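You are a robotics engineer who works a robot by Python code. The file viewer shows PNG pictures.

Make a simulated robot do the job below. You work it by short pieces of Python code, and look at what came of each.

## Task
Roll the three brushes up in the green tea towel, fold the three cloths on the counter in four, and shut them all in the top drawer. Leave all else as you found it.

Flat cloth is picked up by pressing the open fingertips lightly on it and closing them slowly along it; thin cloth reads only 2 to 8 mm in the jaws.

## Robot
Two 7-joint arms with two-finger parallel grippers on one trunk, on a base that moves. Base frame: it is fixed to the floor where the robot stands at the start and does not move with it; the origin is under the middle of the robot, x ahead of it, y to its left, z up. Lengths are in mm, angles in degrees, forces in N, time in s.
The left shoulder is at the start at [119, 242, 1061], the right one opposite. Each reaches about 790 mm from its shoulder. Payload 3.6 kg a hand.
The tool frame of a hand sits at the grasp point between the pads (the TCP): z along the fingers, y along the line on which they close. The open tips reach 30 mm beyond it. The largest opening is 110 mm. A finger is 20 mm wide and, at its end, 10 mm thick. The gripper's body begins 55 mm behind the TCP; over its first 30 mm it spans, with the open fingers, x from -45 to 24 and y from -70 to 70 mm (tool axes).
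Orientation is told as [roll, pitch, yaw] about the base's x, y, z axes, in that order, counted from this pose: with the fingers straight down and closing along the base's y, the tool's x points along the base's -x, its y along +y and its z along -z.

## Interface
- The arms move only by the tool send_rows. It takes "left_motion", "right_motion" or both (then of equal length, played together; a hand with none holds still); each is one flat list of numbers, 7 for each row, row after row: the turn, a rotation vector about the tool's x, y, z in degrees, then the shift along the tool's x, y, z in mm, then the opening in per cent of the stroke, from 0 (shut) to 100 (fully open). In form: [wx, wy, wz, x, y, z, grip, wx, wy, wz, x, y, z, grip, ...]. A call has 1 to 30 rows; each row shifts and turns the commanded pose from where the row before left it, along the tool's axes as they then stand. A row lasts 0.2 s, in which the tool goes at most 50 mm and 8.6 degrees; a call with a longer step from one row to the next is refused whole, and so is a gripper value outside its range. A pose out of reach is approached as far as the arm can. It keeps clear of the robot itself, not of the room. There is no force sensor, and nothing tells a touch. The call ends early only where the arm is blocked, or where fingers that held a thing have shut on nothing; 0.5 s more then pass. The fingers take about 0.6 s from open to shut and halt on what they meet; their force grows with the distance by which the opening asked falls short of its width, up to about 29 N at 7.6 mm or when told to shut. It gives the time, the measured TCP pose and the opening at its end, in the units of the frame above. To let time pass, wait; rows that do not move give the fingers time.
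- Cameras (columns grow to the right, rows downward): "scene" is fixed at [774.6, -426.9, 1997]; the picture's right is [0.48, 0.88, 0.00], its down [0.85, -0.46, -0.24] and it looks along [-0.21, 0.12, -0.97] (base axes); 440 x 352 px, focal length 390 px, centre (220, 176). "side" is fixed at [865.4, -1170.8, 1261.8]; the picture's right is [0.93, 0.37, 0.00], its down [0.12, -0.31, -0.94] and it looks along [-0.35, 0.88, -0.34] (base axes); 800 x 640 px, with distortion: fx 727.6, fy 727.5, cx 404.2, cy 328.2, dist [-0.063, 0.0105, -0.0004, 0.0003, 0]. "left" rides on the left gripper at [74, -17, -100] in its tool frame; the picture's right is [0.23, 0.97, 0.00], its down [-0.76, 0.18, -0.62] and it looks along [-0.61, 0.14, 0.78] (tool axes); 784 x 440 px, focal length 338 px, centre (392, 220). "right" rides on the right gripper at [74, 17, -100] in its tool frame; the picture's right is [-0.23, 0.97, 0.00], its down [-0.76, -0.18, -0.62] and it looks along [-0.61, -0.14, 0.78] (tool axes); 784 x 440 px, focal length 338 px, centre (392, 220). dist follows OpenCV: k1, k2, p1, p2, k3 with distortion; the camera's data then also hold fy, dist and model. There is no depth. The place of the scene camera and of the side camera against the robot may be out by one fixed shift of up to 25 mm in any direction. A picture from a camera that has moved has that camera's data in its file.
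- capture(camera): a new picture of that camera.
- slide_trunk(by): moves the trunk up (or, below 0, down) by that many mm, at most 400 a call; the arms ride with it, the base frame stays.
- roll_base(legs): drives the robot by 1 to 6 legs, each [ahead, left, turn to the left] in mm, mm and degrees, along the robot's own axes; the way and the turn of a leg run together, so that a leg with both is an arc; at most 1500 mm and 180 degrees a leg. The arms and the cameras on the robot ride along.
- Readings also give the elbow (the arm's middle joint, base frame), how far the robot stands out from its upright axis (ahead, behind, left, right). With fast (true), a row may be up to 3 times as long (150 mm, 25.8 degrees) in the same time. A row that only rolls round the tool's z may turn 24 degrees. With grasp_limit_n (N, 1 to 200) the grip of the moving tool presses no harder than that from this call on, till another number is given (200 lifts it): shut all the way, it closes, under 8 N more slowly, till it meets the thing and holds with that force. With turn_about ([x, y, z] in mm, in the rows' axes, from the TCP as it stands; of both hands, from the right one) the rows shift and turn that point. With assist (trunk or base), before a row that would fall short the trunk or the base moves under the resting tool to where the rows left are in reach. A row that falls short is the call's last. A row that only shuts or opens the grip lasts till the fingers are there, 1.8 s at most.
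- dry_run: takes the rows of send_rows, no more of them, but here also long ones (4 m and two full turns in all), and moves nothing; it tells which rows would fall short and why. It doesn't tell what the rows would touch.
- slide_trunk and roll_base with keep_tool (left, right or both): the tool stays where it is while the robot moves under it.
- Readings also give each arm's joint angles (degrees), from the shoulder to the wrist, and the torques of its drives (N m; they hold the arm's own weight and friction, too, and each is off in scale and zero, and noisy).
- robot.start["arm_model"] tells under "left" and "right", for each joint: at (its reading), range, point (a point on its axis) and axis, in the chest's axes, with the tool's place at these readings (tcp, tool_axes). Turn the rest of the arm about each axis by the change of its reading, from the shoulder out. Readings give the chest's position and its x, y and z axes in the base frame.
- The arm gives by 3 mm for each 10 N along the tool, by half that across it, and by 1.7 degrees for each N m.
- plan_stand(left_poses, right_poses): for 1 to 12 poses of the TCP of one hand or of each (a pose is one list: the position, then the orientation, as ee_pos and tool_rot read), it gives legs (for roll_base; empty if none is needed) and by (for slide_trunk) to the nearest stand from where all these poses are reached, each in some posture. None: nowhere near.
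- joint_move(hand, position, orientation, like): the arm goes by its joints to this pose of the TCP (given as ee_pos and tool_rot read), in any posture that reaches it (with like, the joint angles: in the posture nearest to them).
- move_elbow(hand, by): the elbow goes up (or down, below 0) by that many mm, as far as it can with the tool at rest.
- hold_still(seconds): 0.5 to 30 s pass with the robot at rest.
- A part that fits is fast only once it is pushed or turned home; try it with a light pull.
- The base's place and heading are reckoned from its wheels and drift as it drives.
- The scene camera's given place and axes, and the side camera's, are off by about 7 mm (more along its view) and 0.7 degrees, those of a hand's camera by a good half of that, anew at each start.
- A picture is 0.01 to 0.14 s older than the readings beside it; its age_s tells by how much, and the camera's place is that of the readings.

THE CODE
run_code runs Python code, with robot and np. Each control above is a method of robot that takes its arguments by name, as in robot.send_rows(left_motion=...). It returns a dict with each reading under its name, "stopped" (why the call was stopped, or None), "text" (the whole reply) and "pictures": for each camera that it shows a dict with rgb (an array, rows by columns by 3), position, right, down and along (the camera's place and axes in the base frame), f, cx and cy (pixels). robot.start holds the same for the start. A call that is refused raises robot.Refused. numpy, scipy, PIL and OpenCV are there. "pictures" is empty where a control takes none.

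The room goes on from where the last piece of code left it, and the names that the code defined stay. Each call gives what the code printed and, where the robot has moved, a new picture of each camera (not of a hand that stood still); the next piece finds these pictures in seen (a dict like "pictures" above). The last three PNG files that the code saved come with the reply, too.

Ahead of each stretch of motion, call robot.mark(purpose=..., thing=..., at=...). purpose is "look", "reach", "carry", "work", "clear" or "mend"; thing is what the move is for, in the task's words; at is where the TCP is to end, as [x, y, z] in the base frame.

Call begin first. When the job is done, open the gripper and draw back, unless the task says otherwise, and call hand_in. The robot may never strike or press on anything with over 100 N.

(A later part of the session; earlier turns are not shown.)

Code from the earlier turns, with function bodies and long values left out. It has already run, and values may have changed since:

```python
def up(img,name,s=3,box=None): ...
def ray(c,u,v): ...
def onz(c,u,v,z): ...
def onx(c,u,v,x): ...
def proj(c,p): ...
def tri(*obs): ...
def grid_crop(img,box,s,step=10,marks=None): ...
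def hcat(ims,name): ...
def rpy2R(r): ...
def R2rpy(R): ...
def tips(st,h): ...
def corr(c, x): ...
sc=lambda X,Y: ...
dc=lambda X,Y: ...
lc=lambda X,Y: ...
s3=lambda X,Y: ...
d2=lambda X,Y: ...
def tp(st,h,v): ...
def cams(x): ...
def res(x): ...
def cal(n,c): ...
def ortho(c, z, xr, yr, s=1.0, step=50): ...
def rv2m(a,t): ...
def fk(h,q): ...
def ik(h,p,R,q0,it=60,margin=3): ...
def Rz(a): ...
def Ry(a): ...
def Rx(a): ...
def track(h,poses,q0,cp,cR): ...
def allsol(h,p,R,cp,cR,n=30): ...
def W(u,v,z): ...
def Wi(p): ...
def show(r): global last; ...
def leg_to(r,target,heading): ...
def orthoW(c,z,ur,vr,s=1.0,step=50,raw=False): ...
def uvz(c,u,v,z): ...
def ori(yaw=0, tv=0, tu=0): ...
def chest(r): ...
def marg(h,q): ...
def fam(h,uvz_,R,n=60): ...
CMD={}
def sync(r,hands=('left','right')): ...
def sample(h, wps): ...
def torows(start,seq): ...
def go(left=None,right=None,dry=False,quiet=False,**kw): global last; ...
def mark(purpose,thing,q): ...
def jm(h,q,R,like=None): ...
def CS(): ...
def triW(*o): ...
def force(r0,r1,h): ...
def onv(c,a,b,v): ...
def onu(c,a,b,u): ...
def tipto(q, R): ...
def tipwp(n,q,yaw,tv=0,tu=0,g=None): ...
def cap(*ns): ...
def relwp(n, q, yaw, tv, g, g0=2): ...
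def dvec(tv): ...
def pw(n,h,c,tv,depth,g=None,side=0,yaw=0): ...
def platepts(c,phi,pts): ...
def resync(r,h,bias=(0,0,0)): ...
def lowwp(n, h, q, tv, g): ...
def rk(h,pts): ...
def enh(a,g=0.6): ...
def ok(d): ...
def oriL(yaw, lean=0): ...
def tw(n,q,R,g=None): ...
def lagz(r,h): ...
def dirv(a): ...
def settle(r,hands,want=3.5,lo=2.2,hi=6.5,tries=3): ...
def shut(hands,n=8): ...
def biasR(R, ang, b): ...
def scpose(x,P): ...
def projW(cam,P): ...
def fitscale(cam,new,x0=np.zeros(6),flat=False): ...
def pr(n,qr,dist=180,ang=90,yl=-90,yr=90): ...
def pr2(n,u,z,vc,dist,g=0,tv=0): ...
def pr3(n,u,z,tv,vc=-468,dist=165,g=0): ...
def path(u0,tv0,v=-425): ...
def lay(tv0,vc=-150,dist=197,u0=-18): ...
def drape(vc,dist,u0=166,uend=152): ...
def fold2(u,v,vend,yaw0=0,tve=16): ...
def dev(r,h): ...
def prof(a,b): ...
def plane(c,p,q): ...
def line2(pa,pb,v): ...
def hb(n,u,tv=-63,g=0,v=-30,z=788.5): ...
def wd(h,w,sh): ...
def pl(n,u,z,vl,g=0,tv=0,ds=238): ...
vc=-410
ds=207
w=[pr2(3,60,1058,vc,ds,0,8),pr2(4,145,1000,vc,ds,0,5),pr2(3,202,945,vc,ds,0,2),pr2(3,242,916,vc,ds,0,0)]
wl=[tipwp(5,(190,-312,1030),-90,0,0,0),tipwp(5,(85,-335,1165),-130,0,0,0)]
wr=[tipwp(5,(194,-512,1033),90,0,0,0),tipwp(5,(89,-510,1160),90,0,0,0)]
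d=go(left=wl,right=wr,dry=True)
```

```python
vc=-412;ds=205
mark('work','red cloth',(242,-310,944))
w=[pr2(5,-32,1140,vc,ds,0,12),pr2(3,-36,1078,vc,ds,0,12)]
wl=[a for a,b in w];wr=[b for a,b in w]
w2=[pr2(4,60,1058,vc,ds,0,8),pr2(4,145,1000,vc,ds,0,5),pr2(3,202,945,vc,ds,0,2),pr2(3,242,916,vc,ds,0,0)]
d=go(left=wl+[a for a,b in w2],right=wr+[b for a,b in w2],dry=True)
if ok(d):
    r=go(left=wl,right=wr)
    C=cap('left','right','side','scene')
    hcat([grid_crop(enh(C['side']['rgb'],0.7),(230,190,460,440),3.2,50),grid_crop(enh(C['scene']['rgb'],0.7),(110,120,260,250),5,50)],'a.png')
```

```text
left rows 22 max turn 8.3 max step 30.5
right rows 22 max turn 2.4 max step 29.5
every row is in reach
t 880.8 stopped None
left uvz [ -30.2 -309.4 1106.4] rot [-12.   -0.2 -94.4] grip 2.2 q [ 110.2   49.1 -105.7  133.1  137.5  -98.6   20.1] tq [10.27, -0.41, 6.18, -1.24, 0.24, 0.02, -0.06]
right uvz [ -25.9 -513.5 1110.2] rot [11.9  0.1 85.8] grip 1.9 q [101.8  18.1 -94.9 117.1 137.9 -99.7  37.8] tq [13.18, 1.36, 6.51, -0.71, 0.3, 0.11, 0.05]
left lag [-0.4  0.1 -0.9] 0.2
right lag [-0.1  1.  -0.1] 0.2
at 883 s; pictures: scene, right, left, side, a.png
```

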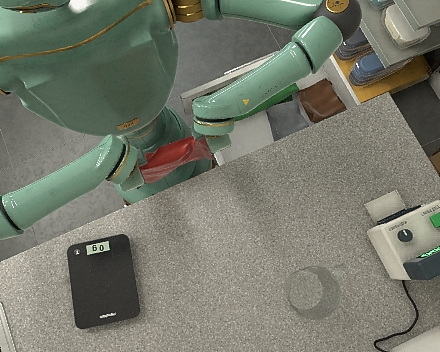

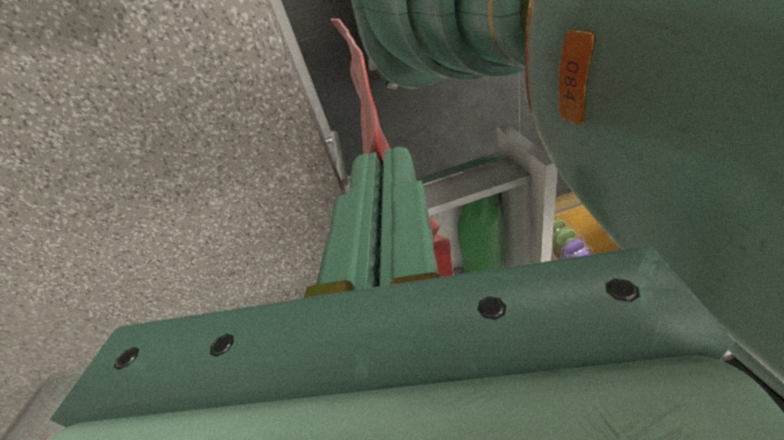

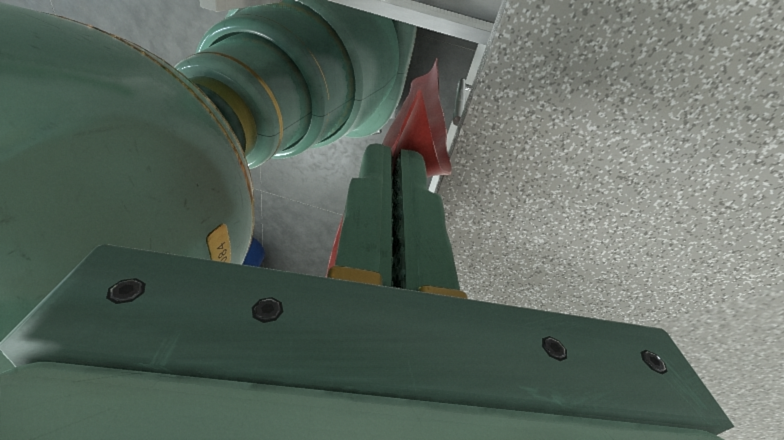

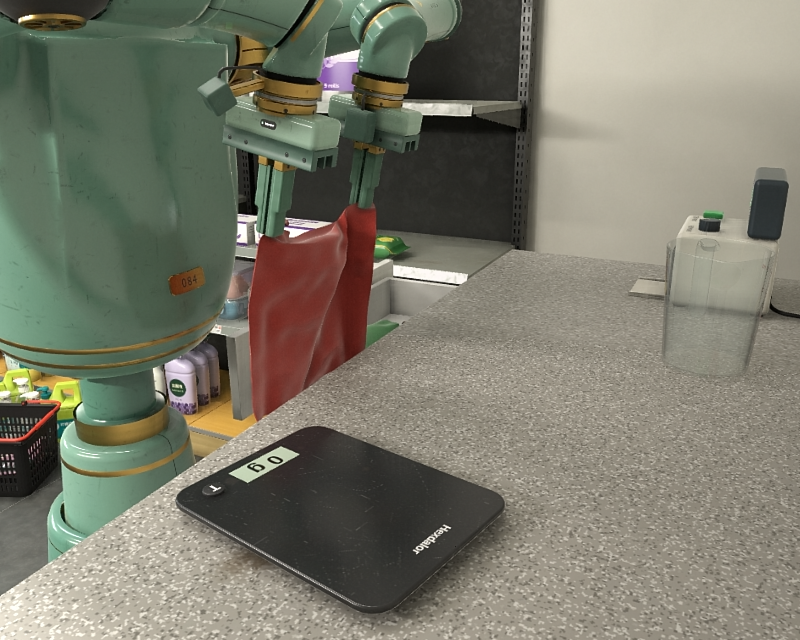

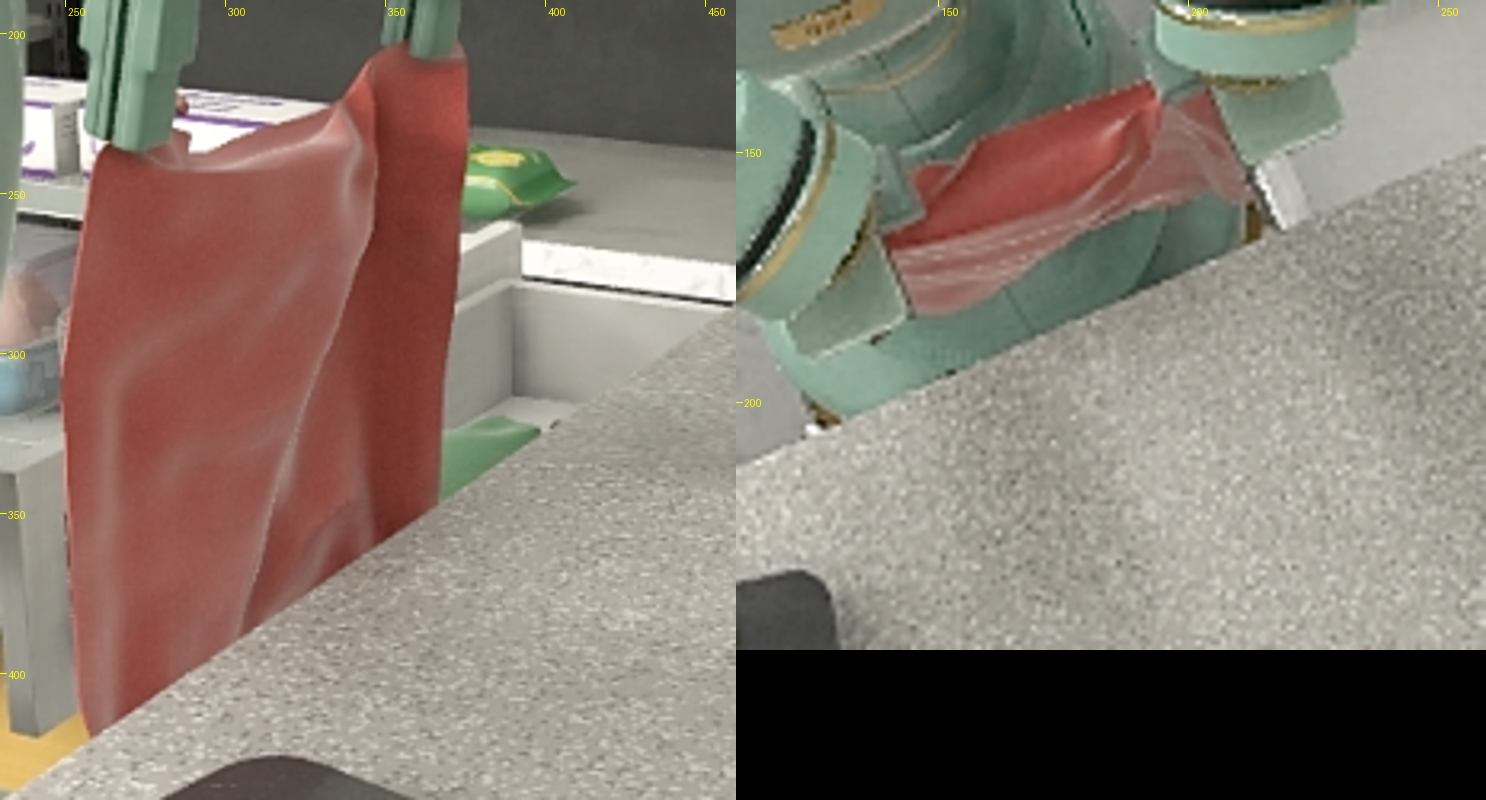

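```python
r=go(left=[a for a,b in w2],right=[b for a,b in w2])
C=cap('left','right','side','scene')
hcat([grid_crop(enh(C['side']['rgb'],0.7),(310,300,600,460),3.2,50),orthoW(C['scene'],907,(-30,300),(-580,-250),2.2,50)],'a.png')
```

```text
t 886.1 stopped None
left uvz [ 241.3 -310.5  945.8] rot [ -0.1   0.1 -94.3] grip 2.2 q [ 83.3  22.8 -99.7  62.4 112.7 -87.  -24. ] tq [16.88, 0.9, 5.55, -0.55, -0.11, 0.1, -0.08]
right uvz [ 246.2 -514.9  948.3] rot [ 0.2  0.2 85.8] grip 1.9 q [ 78.9  -3.  -90.1  39.2 107.9 -94.3 -18.3] tq [16.81, -1.27, 4.13, 0.88, 0.01, 0.12, -0.05]
left lag [-0.7 -1.  -0.2] 0.1
right lag [ 0.2 -0.4 -0.7] 0.3
at 886 s; pictures: scene, right, left, side, a.png
```

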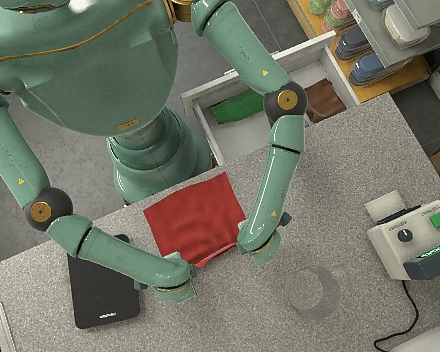

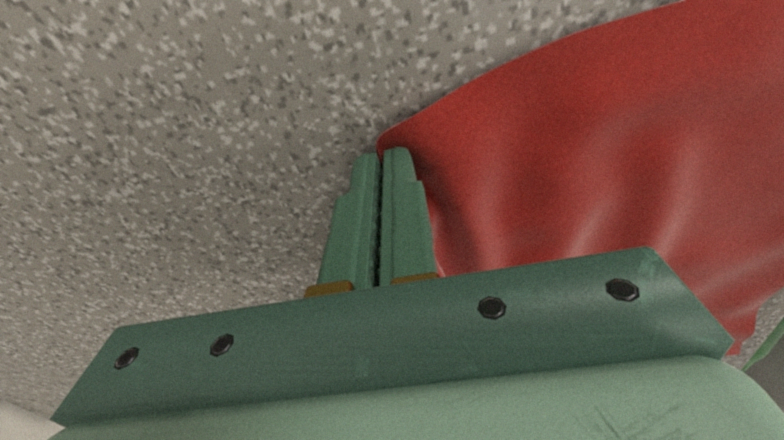

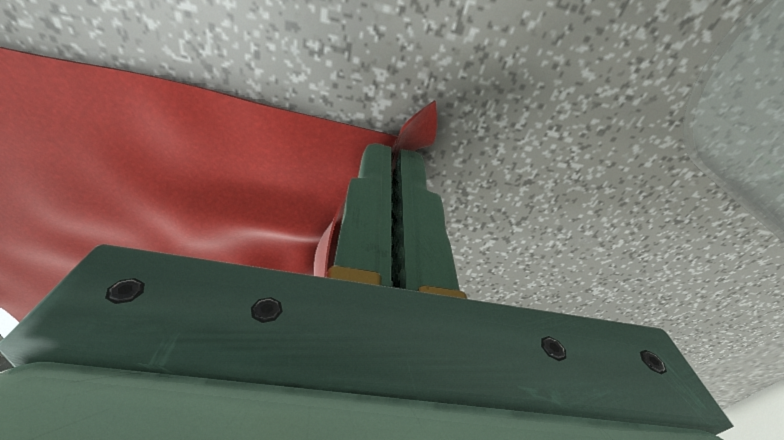

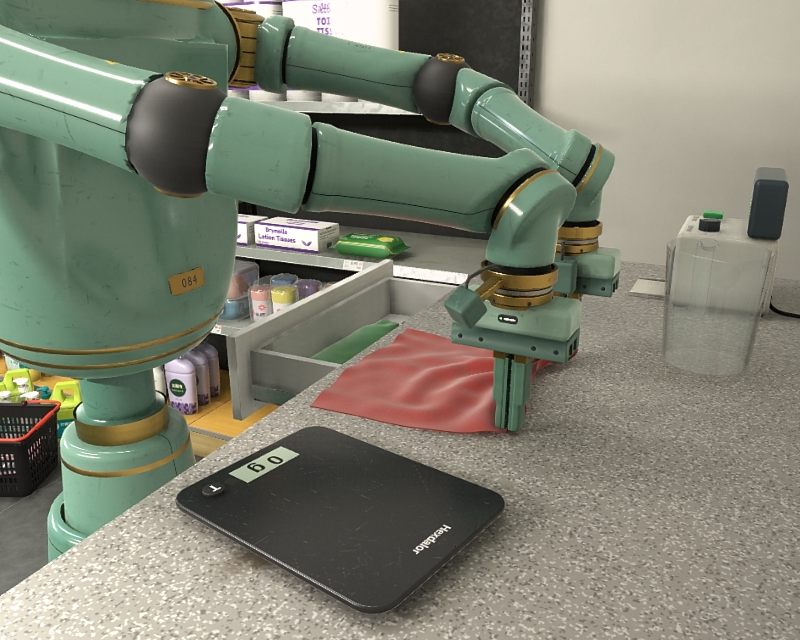

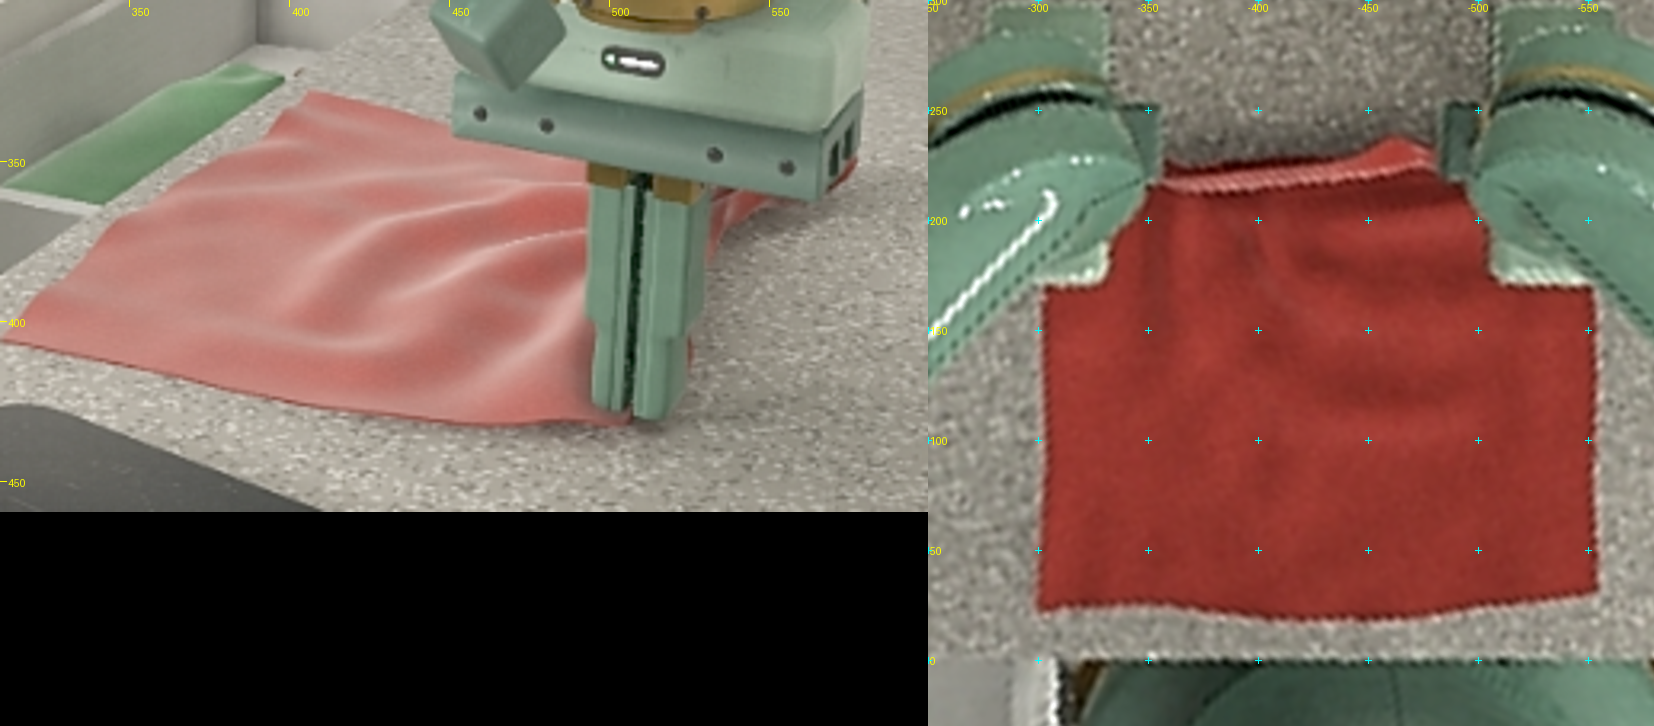

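```python
mark('clear','red cloth',(200,-330,1010))
wl=[tipwp(3,(262,-311,914),-90,0,0,26),tipwp(2,(284,-311,916),-90,-4,0,28),tipwp(2,(282,-311,955),-90,-4,0,34),tipwp(4,(190,-326,985),-90,0,0,47)]
wr=[tipwp(3,(262,-515,917),90,-4,0,24),tipwp(2,(284,-515,919),90,-11,0,26),tipwp(2,(282,-516,958),90,-10,0,34),tipwp(4,(194,-524,988),90,0,0,47)]
d=go(left=wl,right=wr,dry=True)
if ok(d):
    r=go(left=wl,right=wr)
    C=cap('left','right','side','scene')
    hcat([grid_crop(enh(C['side']['rgb'],0.7),(300,300,630,460),3,50),orthoW(C['scene'],907,(-10,320),(-590,-260),2.2,50)],'a.png')
    hcat([orthoW(C['left'],906,(0,330),(-470,-260),2.6,20),orthoW(C['right'],910,(0,330),(-590,-380),2.6,20)],'b.png')
```

```text
left rows 11 max turn 2.0 max step 30.1
right rows 11 max turn 3.5 max step 27.7
every row is in reach
t 889.0 stopped None
left uvz [ 189.9 -326.3 1015. ] rot [  0.3  -0.2 -94.2] grip 47.2 q [  91.8   31.  -100.9   85.8  116.3  -92.5   -7.4] tq [14.79, -0.17, 6.92, -0.76, 0.08, -0.09, -0.14]
right uvz [ 193.5 -524.3 1018.4] rot [-0.1  0.3 85.5] grip 47.0 q [  86.9   10.9  -93.    72.1  115.5 -101.     3.4] tq [16.18, -0.32, 6.47, 0.37, 0.13, -0.07, -0.06]
left lag [-0.1 -0.3  0. ] 0.4
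right lag [-0.5 -0.3  0.4] 0.4
at 889 s; pictures: scene, right, left, side, a.png, b.png
```

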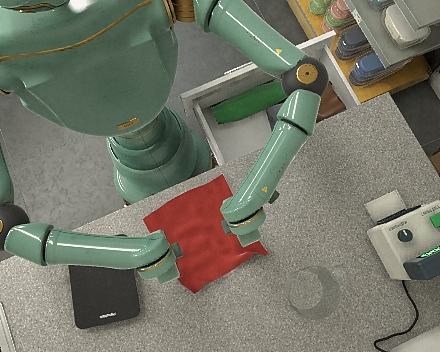

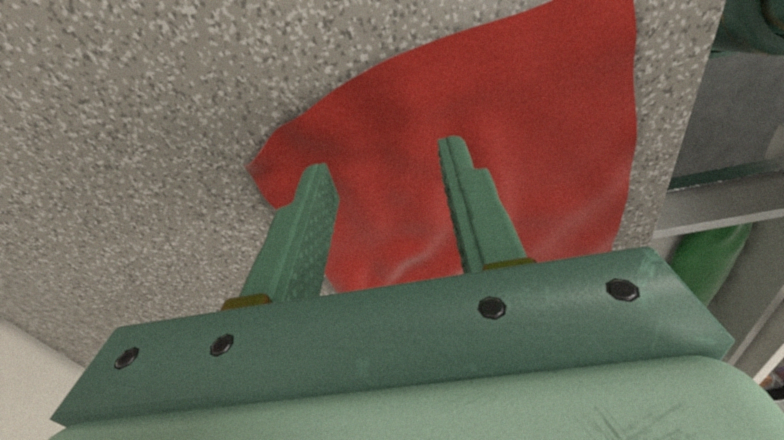

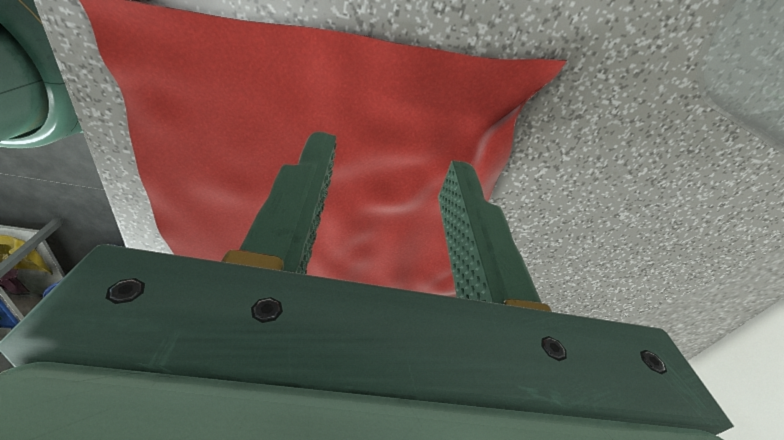

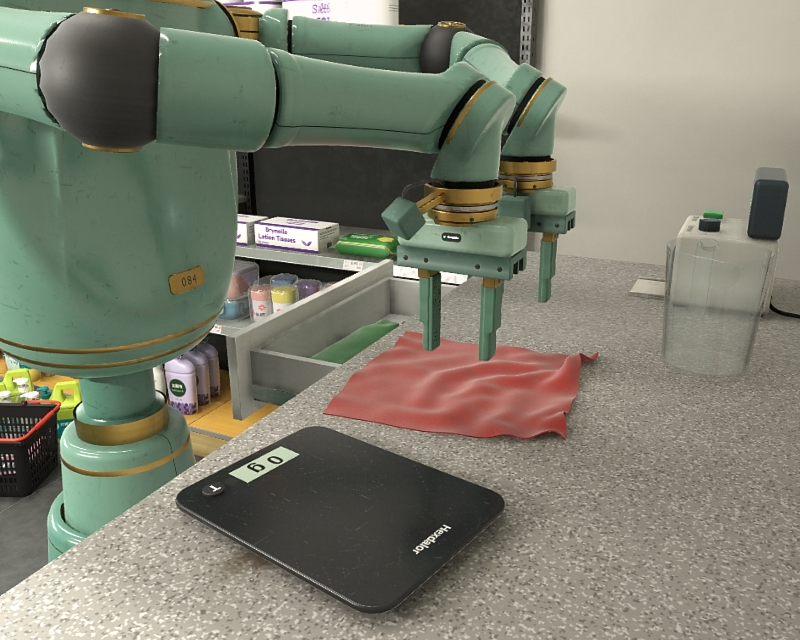

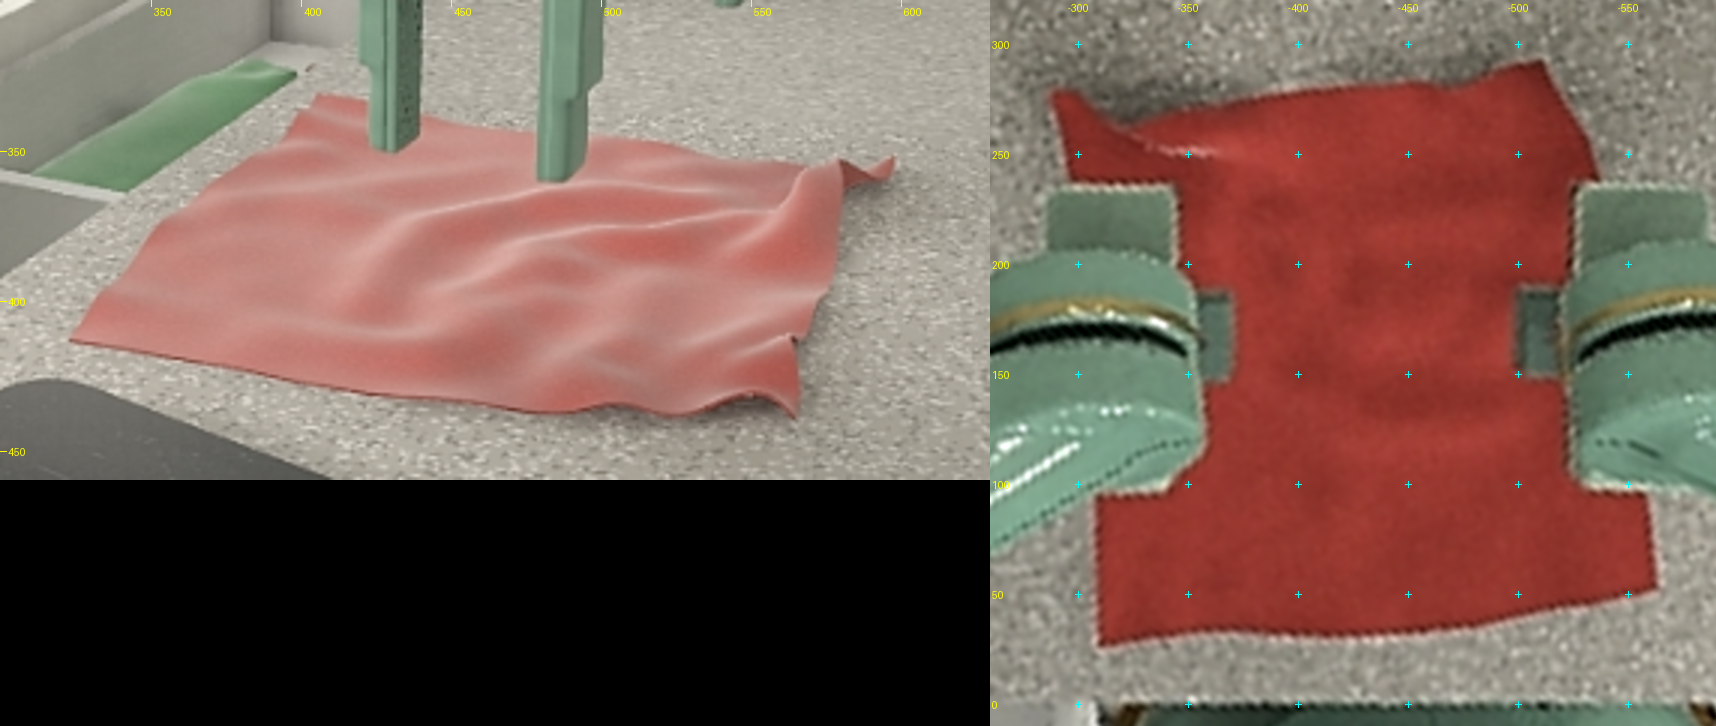

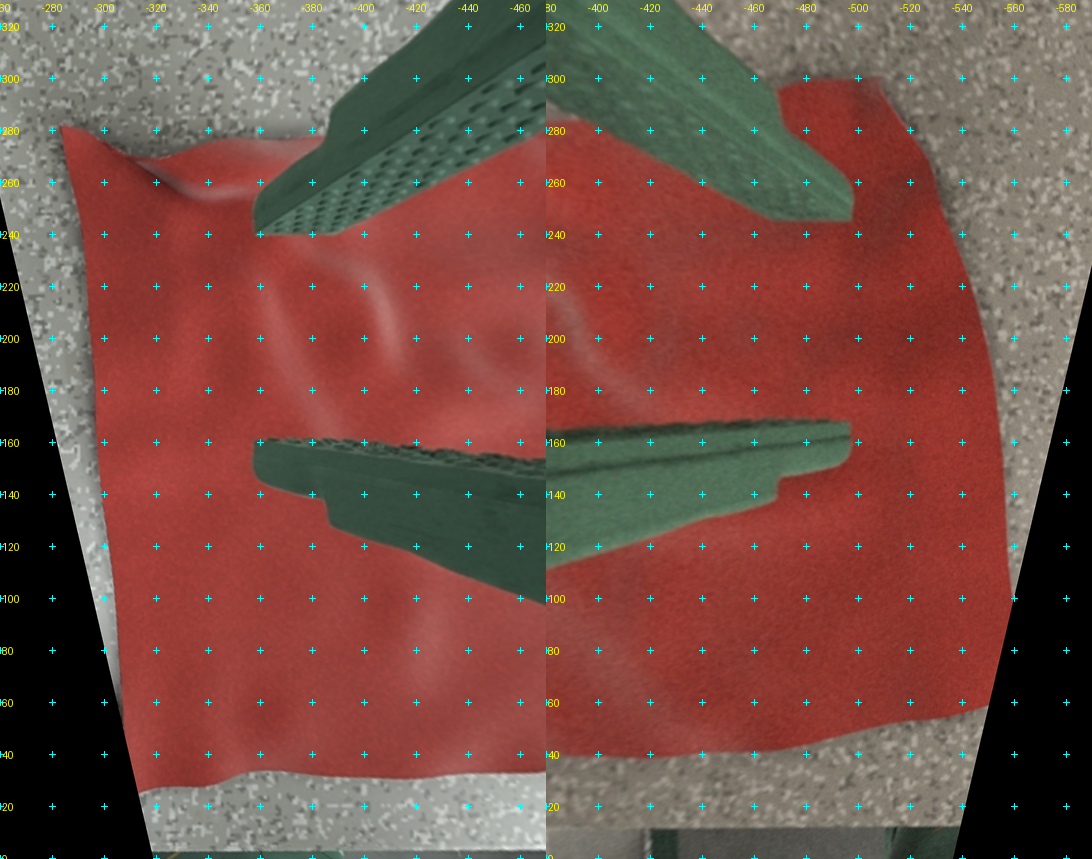

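```python
mark('reach','red cloth',(156,-326,933))
RL=biasR(ori(-85),5,0.2);RR=biasR(ori(96),186,0.25)
wl=[tw(3,(157,-326,935),RL,48),tw(2,(157,-326,902),RL,48)]
wr=[tw(3,(180,-525,938),RR,48),tw(2,(180,-525,906.5),RR,48)]
r=go(left=wl,right=wr)
r=settle(r,['left','right'],want=4.5,lo=3.2,hi=7)
print(dev(r,'left').round(2).tolist(),dev(r,'right').round(2).tolist(),Wi(CMD['left'][0]),Wi(CMD['right'][0]))
C=cap('left','right','side','scene')
hcat([orthoW(C['left'],906,(0,330),(-470,-260),2.6,20),orthoW(C['right'],910,(0,330),(-590,-380),2.6,20)],'b.png')
```

```text
t 890.5 stopped None
left uvz [ 156.8 -326.9  936.1] rot [ -0.4   0.2 -89.3] grip 47.2 q [  83.3   31.4 -103.4   88.1  105.7  -84.4   -1.7] tq [10.12, 0.02, 3.68, -0.48, -0.13, 0.1, -0.15]
right uvz [ 179.8 -524.5  941.6] rot [-0.4  0.3 91.5] grip 46.7 q [ 77.9  10.1 -93.8  70.1 104.7 -93.9  -5.5] tq [10.67, -0.4, 2.5, 1.02, 0.09, 0.23, 0.03]
left lag [-0.3 -0.9  4.1] 0.3
right lag [-0.   0.5  5.1] 0.4
[0.18, 0.22, -0.02] [-0.28, -0.18, -0.22] [ 157.1 -326.   932. ] [ 179.9 -525.   936.5]
at 890 s; pictures: scene, right, left, side, b.png
```

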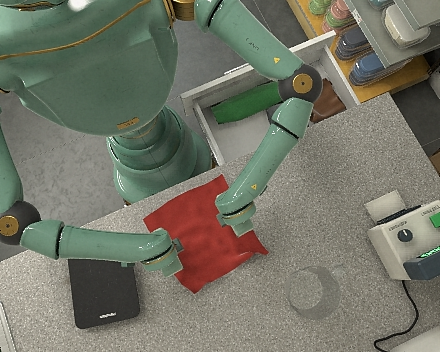

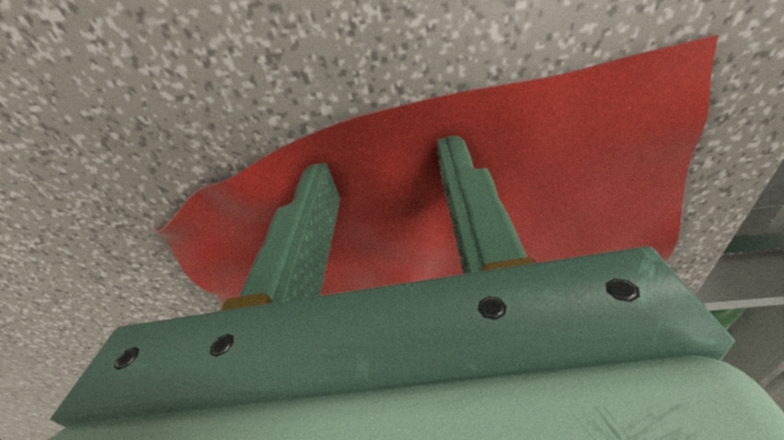

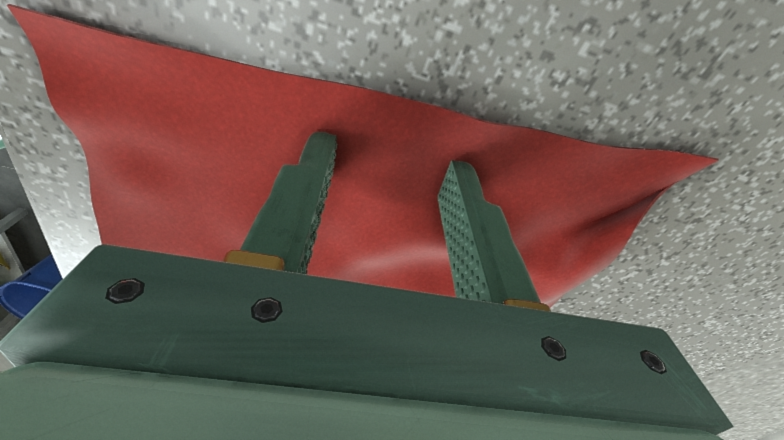

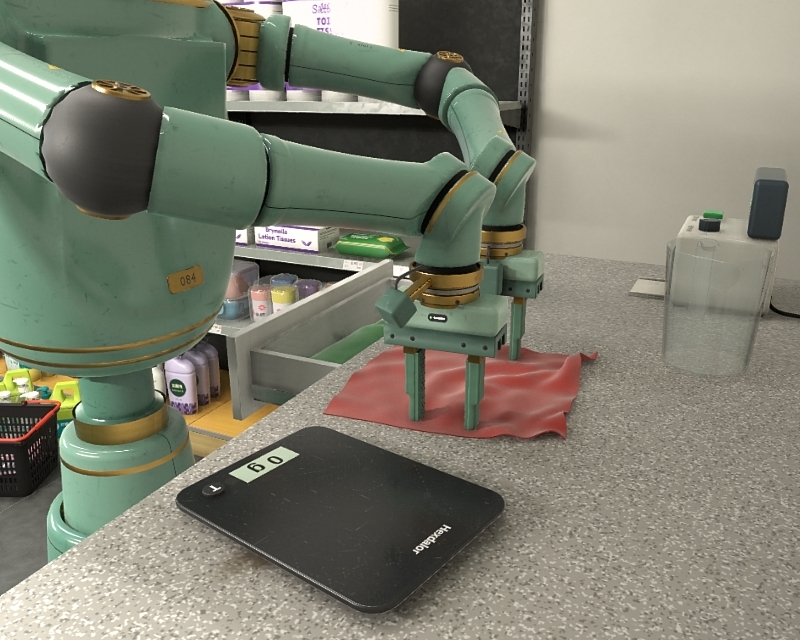

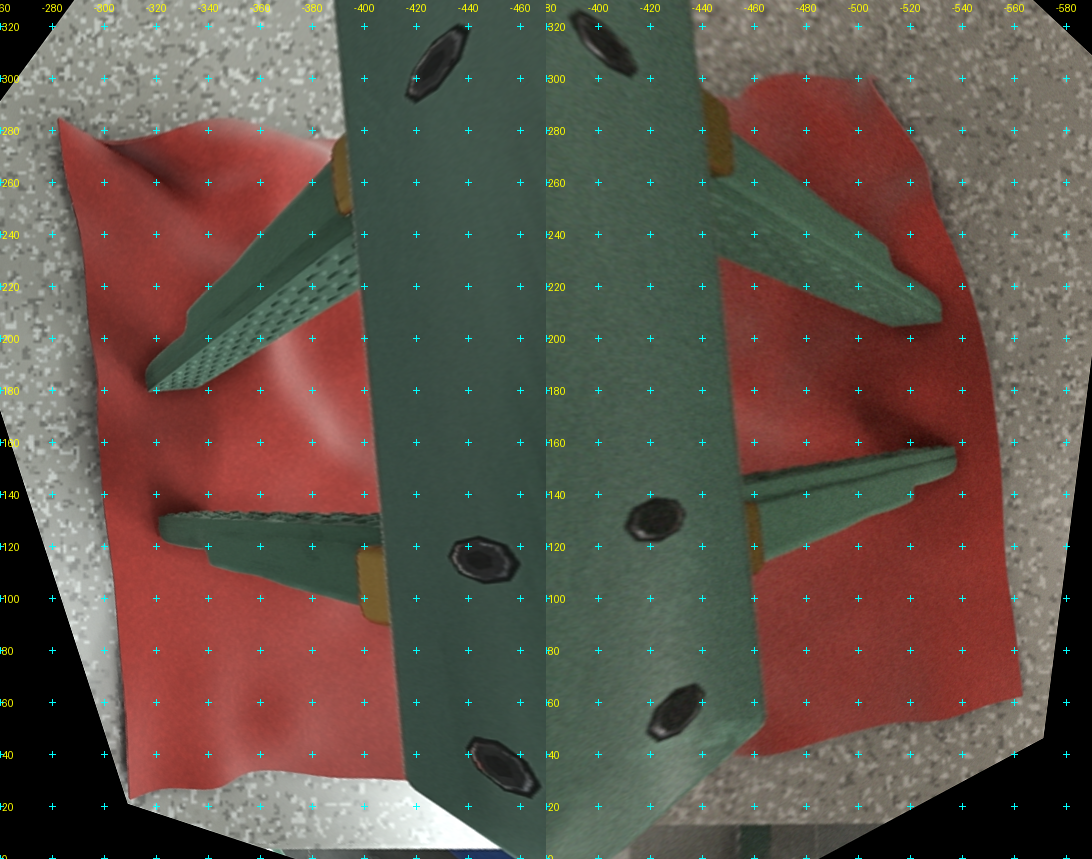

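```python
r=go(left=[(8,None,None,0),(2,None,None,0)],right=[(8,None,None,0),(2,None,None,0)],quiet=True);print(r['left_grip_width'],r['right_grip_width'])
if min(r['left_grip_width'],r['right_grip_width'])>1.5:
    mark('work','red cloth',(160,-315,945))
    vc=-420;ds=198
    w=[(tipwp(5,(138,-324,1025),-87,0,0,0),tipwp(5,(154,-521,1028),93,0,0,0)),pr2(4,45,1048,vc,ds,0,5),pr2(3,-32,1028,vc,ds,0,10),pr2(2,-32,986,vc,ds,0,10)]
    wl=[a for a,b in w];wr=[b for a,b in w]
    d=go(left=wl,right=wr,dry=True)
    if ok(d):
        r=go(left=wl[:2],right=wr[:2])
        C=cap('left','right','side','scene')
        hcat([grid_crop(enh(C['side']['rgb'],0.7),(290,220,500,420),4,50),grid_crop(enh(C['scene']['rgb'],0.7),(120,150,280,290),5,50)],'a.png')
```

```text
left lag [-1.  -1.6  4.3] 0.3
right lag [-0.5  0.4  5.1] 0.3
6.2 5.7
left rows 14 max turn 1.7 max step 31.6
right rows 14 max turn 1.7 max step 31.4
every row is in reach
t 900.0 stopped None
left uvz [  48.3 -321.  1077.6] rot [ -4.7   0.  -94. ] grip 2.2 q [ 104.2   43.6 -104.8  120.5  126.3  -96.9   14.5] tq [11.78, -0.77, 6.36, -1.5, 0.15, 0.0, -0.19]
right uvz [  51.5 -518.7 1081. ] rot [ 4.8  0.2 85.6] grip 2.4 q [  97.5   18.6  -95.9  106.8  128.2 -102.3   29.7] tq [13.34, 0.57, 6.75, -0.63, 0.16, 0.04, 0.01]
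left lag [ 0.7  0.  -0.3] 0.4
right lag [-0.2  0.3  0.1] 0.3
at 901 s; pictures: scene, right, left, side, a.png
```

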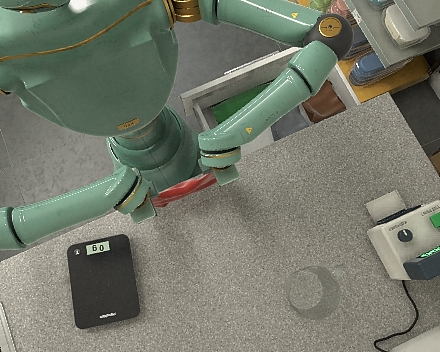

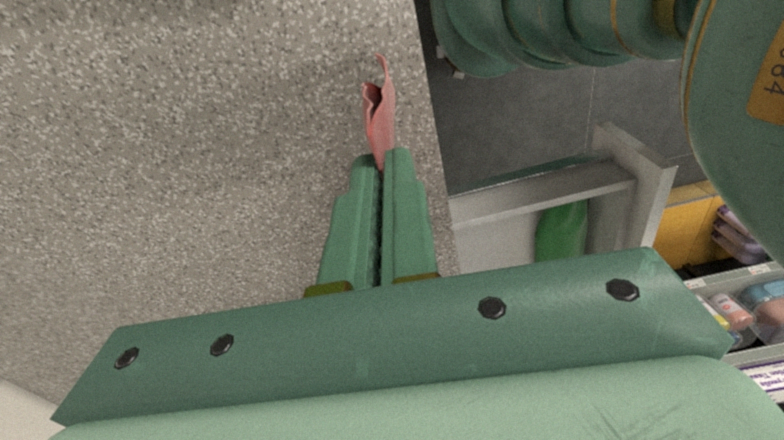

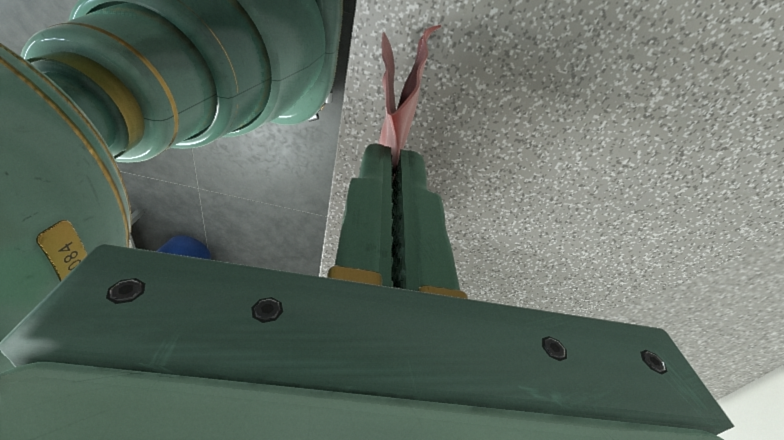

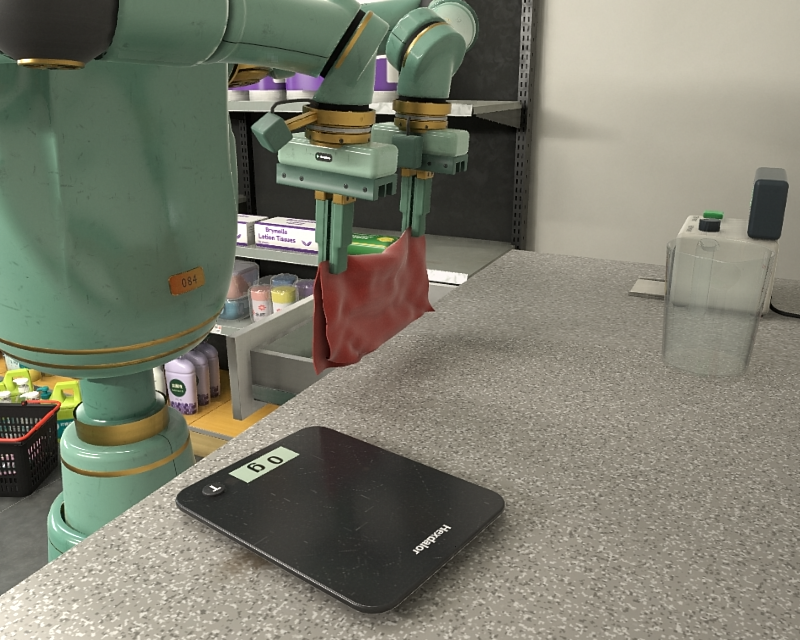

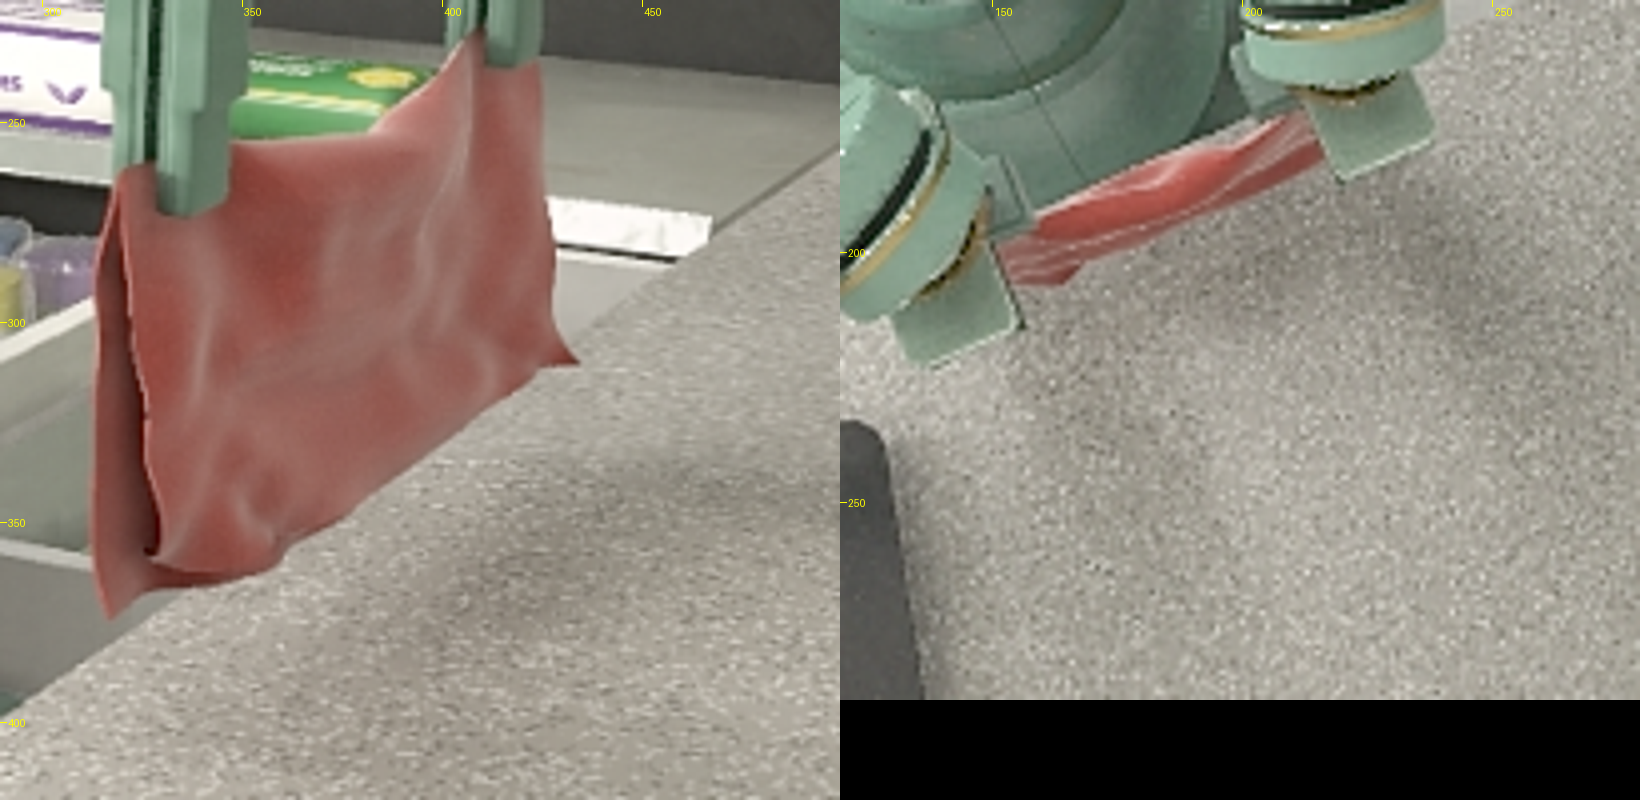

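```python
w=[pr2(3,14,1030,vc,ds,0,6),pr2(2,34,1013,vc,ds,0,7),pr2(3,78,992,vc,ds,0,10),pr2(3,120,962,vc,ds,0,14),pr2(2,150,936,vc,ds,0,17),pr2(2,174,917,vc,ds,0,17)]
wl=[a for a,b in w];wr=[b for a,b in w]
d=go(left=wl,right=wr,dry=True)
if ok(d):
    r=go(left=wl,right=wr)
    C=cap('left','right','side','scene')
    hcat([grid_crop(enh(C['side']['rgb'],0.7),(320,300,530,450),5,50),orthoW(C['scene'],907,(-10,250),(-590,-260),2.2,50)],'a.png')
```

```text
left rows 15 max turn 1.5 max step 20.8
right rows 15 max turn 1.5 max step 20.8
every row is in reach
t 904.8 stopped None
left uvz [ 182.3 -321.8  945. ] rot [-16.8  -0.1 -94.2] grip 2.2 q [  83.5   21.6 -102.2   62.6  130.9 -100.8  -19.1] tq [16.35, 0.05, 5.88, -1.03, 0.17, -0.16, -0.19]
right uvz [ 186.3 -519.5  948.6] rot [16.9  0.2 85.6] grip 2.4 q [  79.    -1.1  -93.1   42.5  128.  -108.2  -11.5] tq [16.68, -0.38, 4.2, 1.14, 0.21, 0.04, 0.08]
left lag [-0.4 -0.8 -0.7] 0.2
right lag [-0.5 -0.5 -0.1] 0.3
at 905 s; pictures: scene, right, left, side, a.png
```

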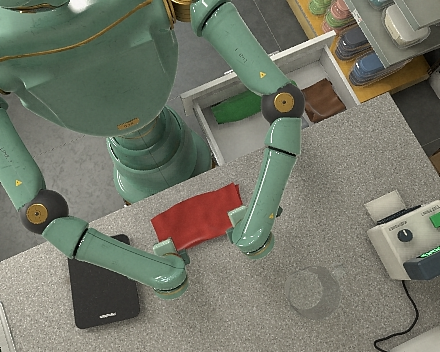

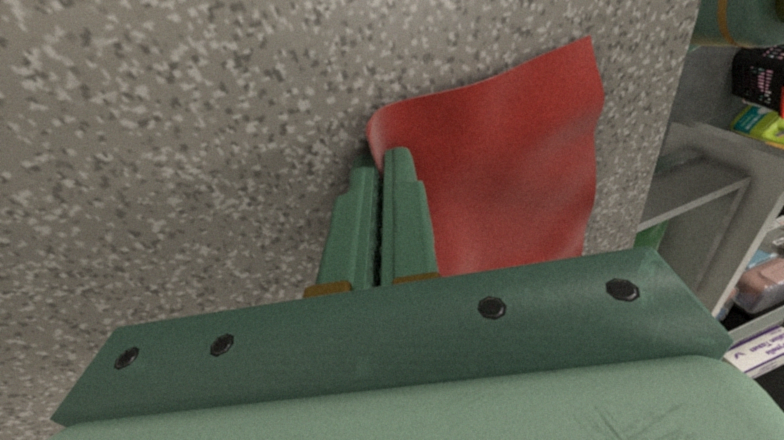

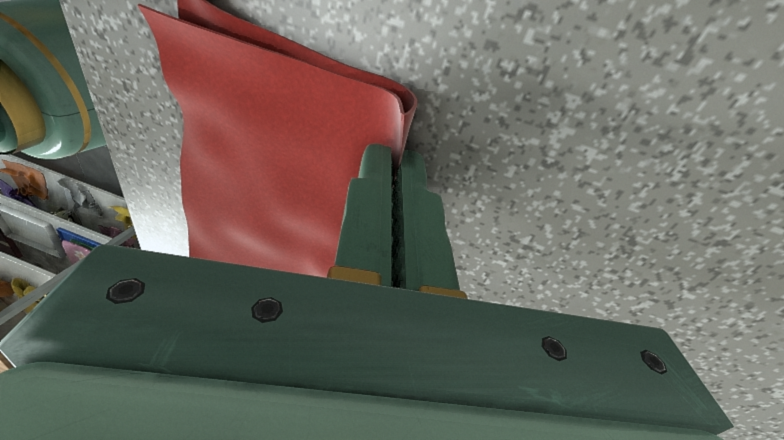

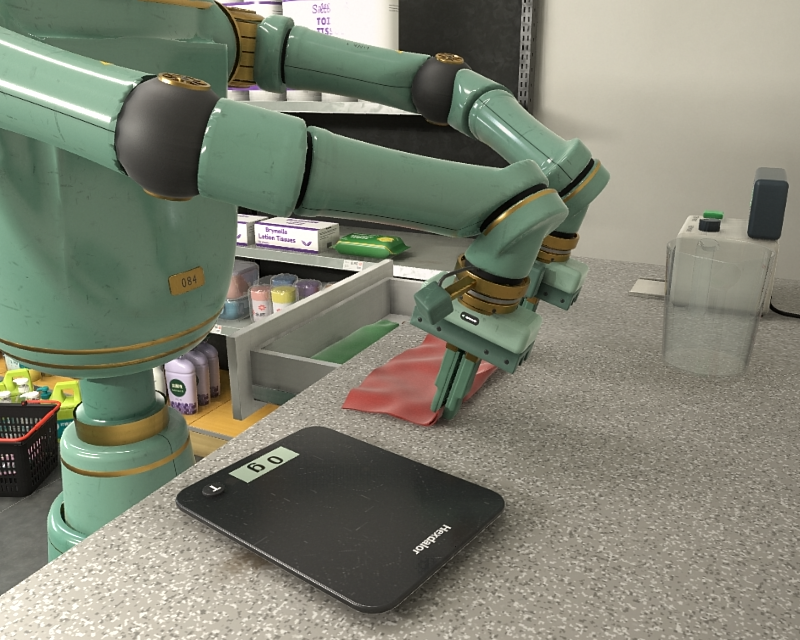

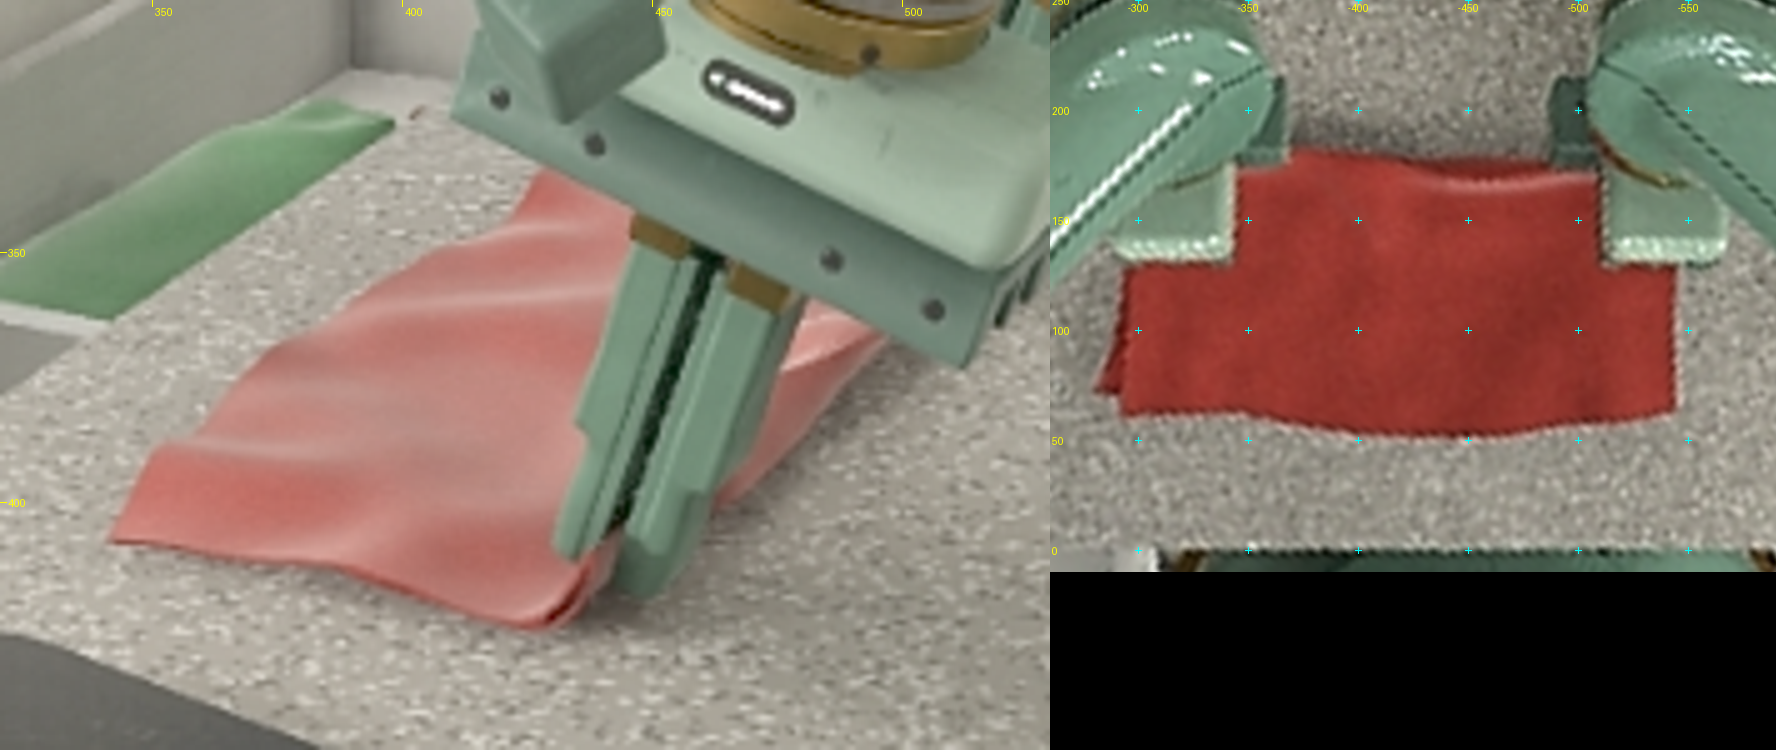

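```python
mark('reach','red cloth',(112,-416,1000))
wl=[tipwp(3,(191,-321,917),-90,17,0,24),tipwp(2,(198,-321,958),-88,10,0,30),tipwp(11,(105,-405,975),0,0,0,62)]
wr=[tipwp(3,(193,-519,920),90,15,0,24),tipwp(2,(198,-522,961),90,9,0,30),tipwp(8,(120,-685,1020),90,0,0,40)]
d=go(left=wl,right=wr,dry=True)
if ok(d):
    r=go(left=wl,right=wr)
    C=cap('left','right','side','scene')
    hcat([grid_crop(enh(C['side']['rgb'],0.7),(320,300,530,450),5,50),orthoW(C['scene'],907,(-10,250),(-590,-260),2.2,50)],'a.png')
    hcat([orthoW(C['left'],909,(30,230),(-570,-270),3.2,20)],'b.png')
```

```text
left rows 16 max turn 8.0 max step 21.6
right rows 16 max turn 3.0 max step 31.2
every row is in reach
t 908.5 stopped None
left uvz [ 104.8 -405.6 1003.8] rot [ 0.2 -0.3 -4.3] grip 62.1 q [ 105.8   20.  -121.6  102.2  115.5  -72.    97.6] tq [14.11, 1.19, 6.6, -1.62, 0.11, -0.09, -0.16]
right uvz [ 119.2 -685.5 1050. ] rot [ 0.   0.  85.5] grip 40.5 q [  91.7   44.4  -95.1  107.9  117.5 -101.3    5.6] tq [13.83, 1.0, 6.96, 0.52, 0.16, -0.05, 0.06]
left lag [-0.2 -0.6 -1.2] 0.4
right lag [-0.8 -0.5  0. ] 0.2
at 908 s; pictures: scene, right, left, side, a.png, b.png
```

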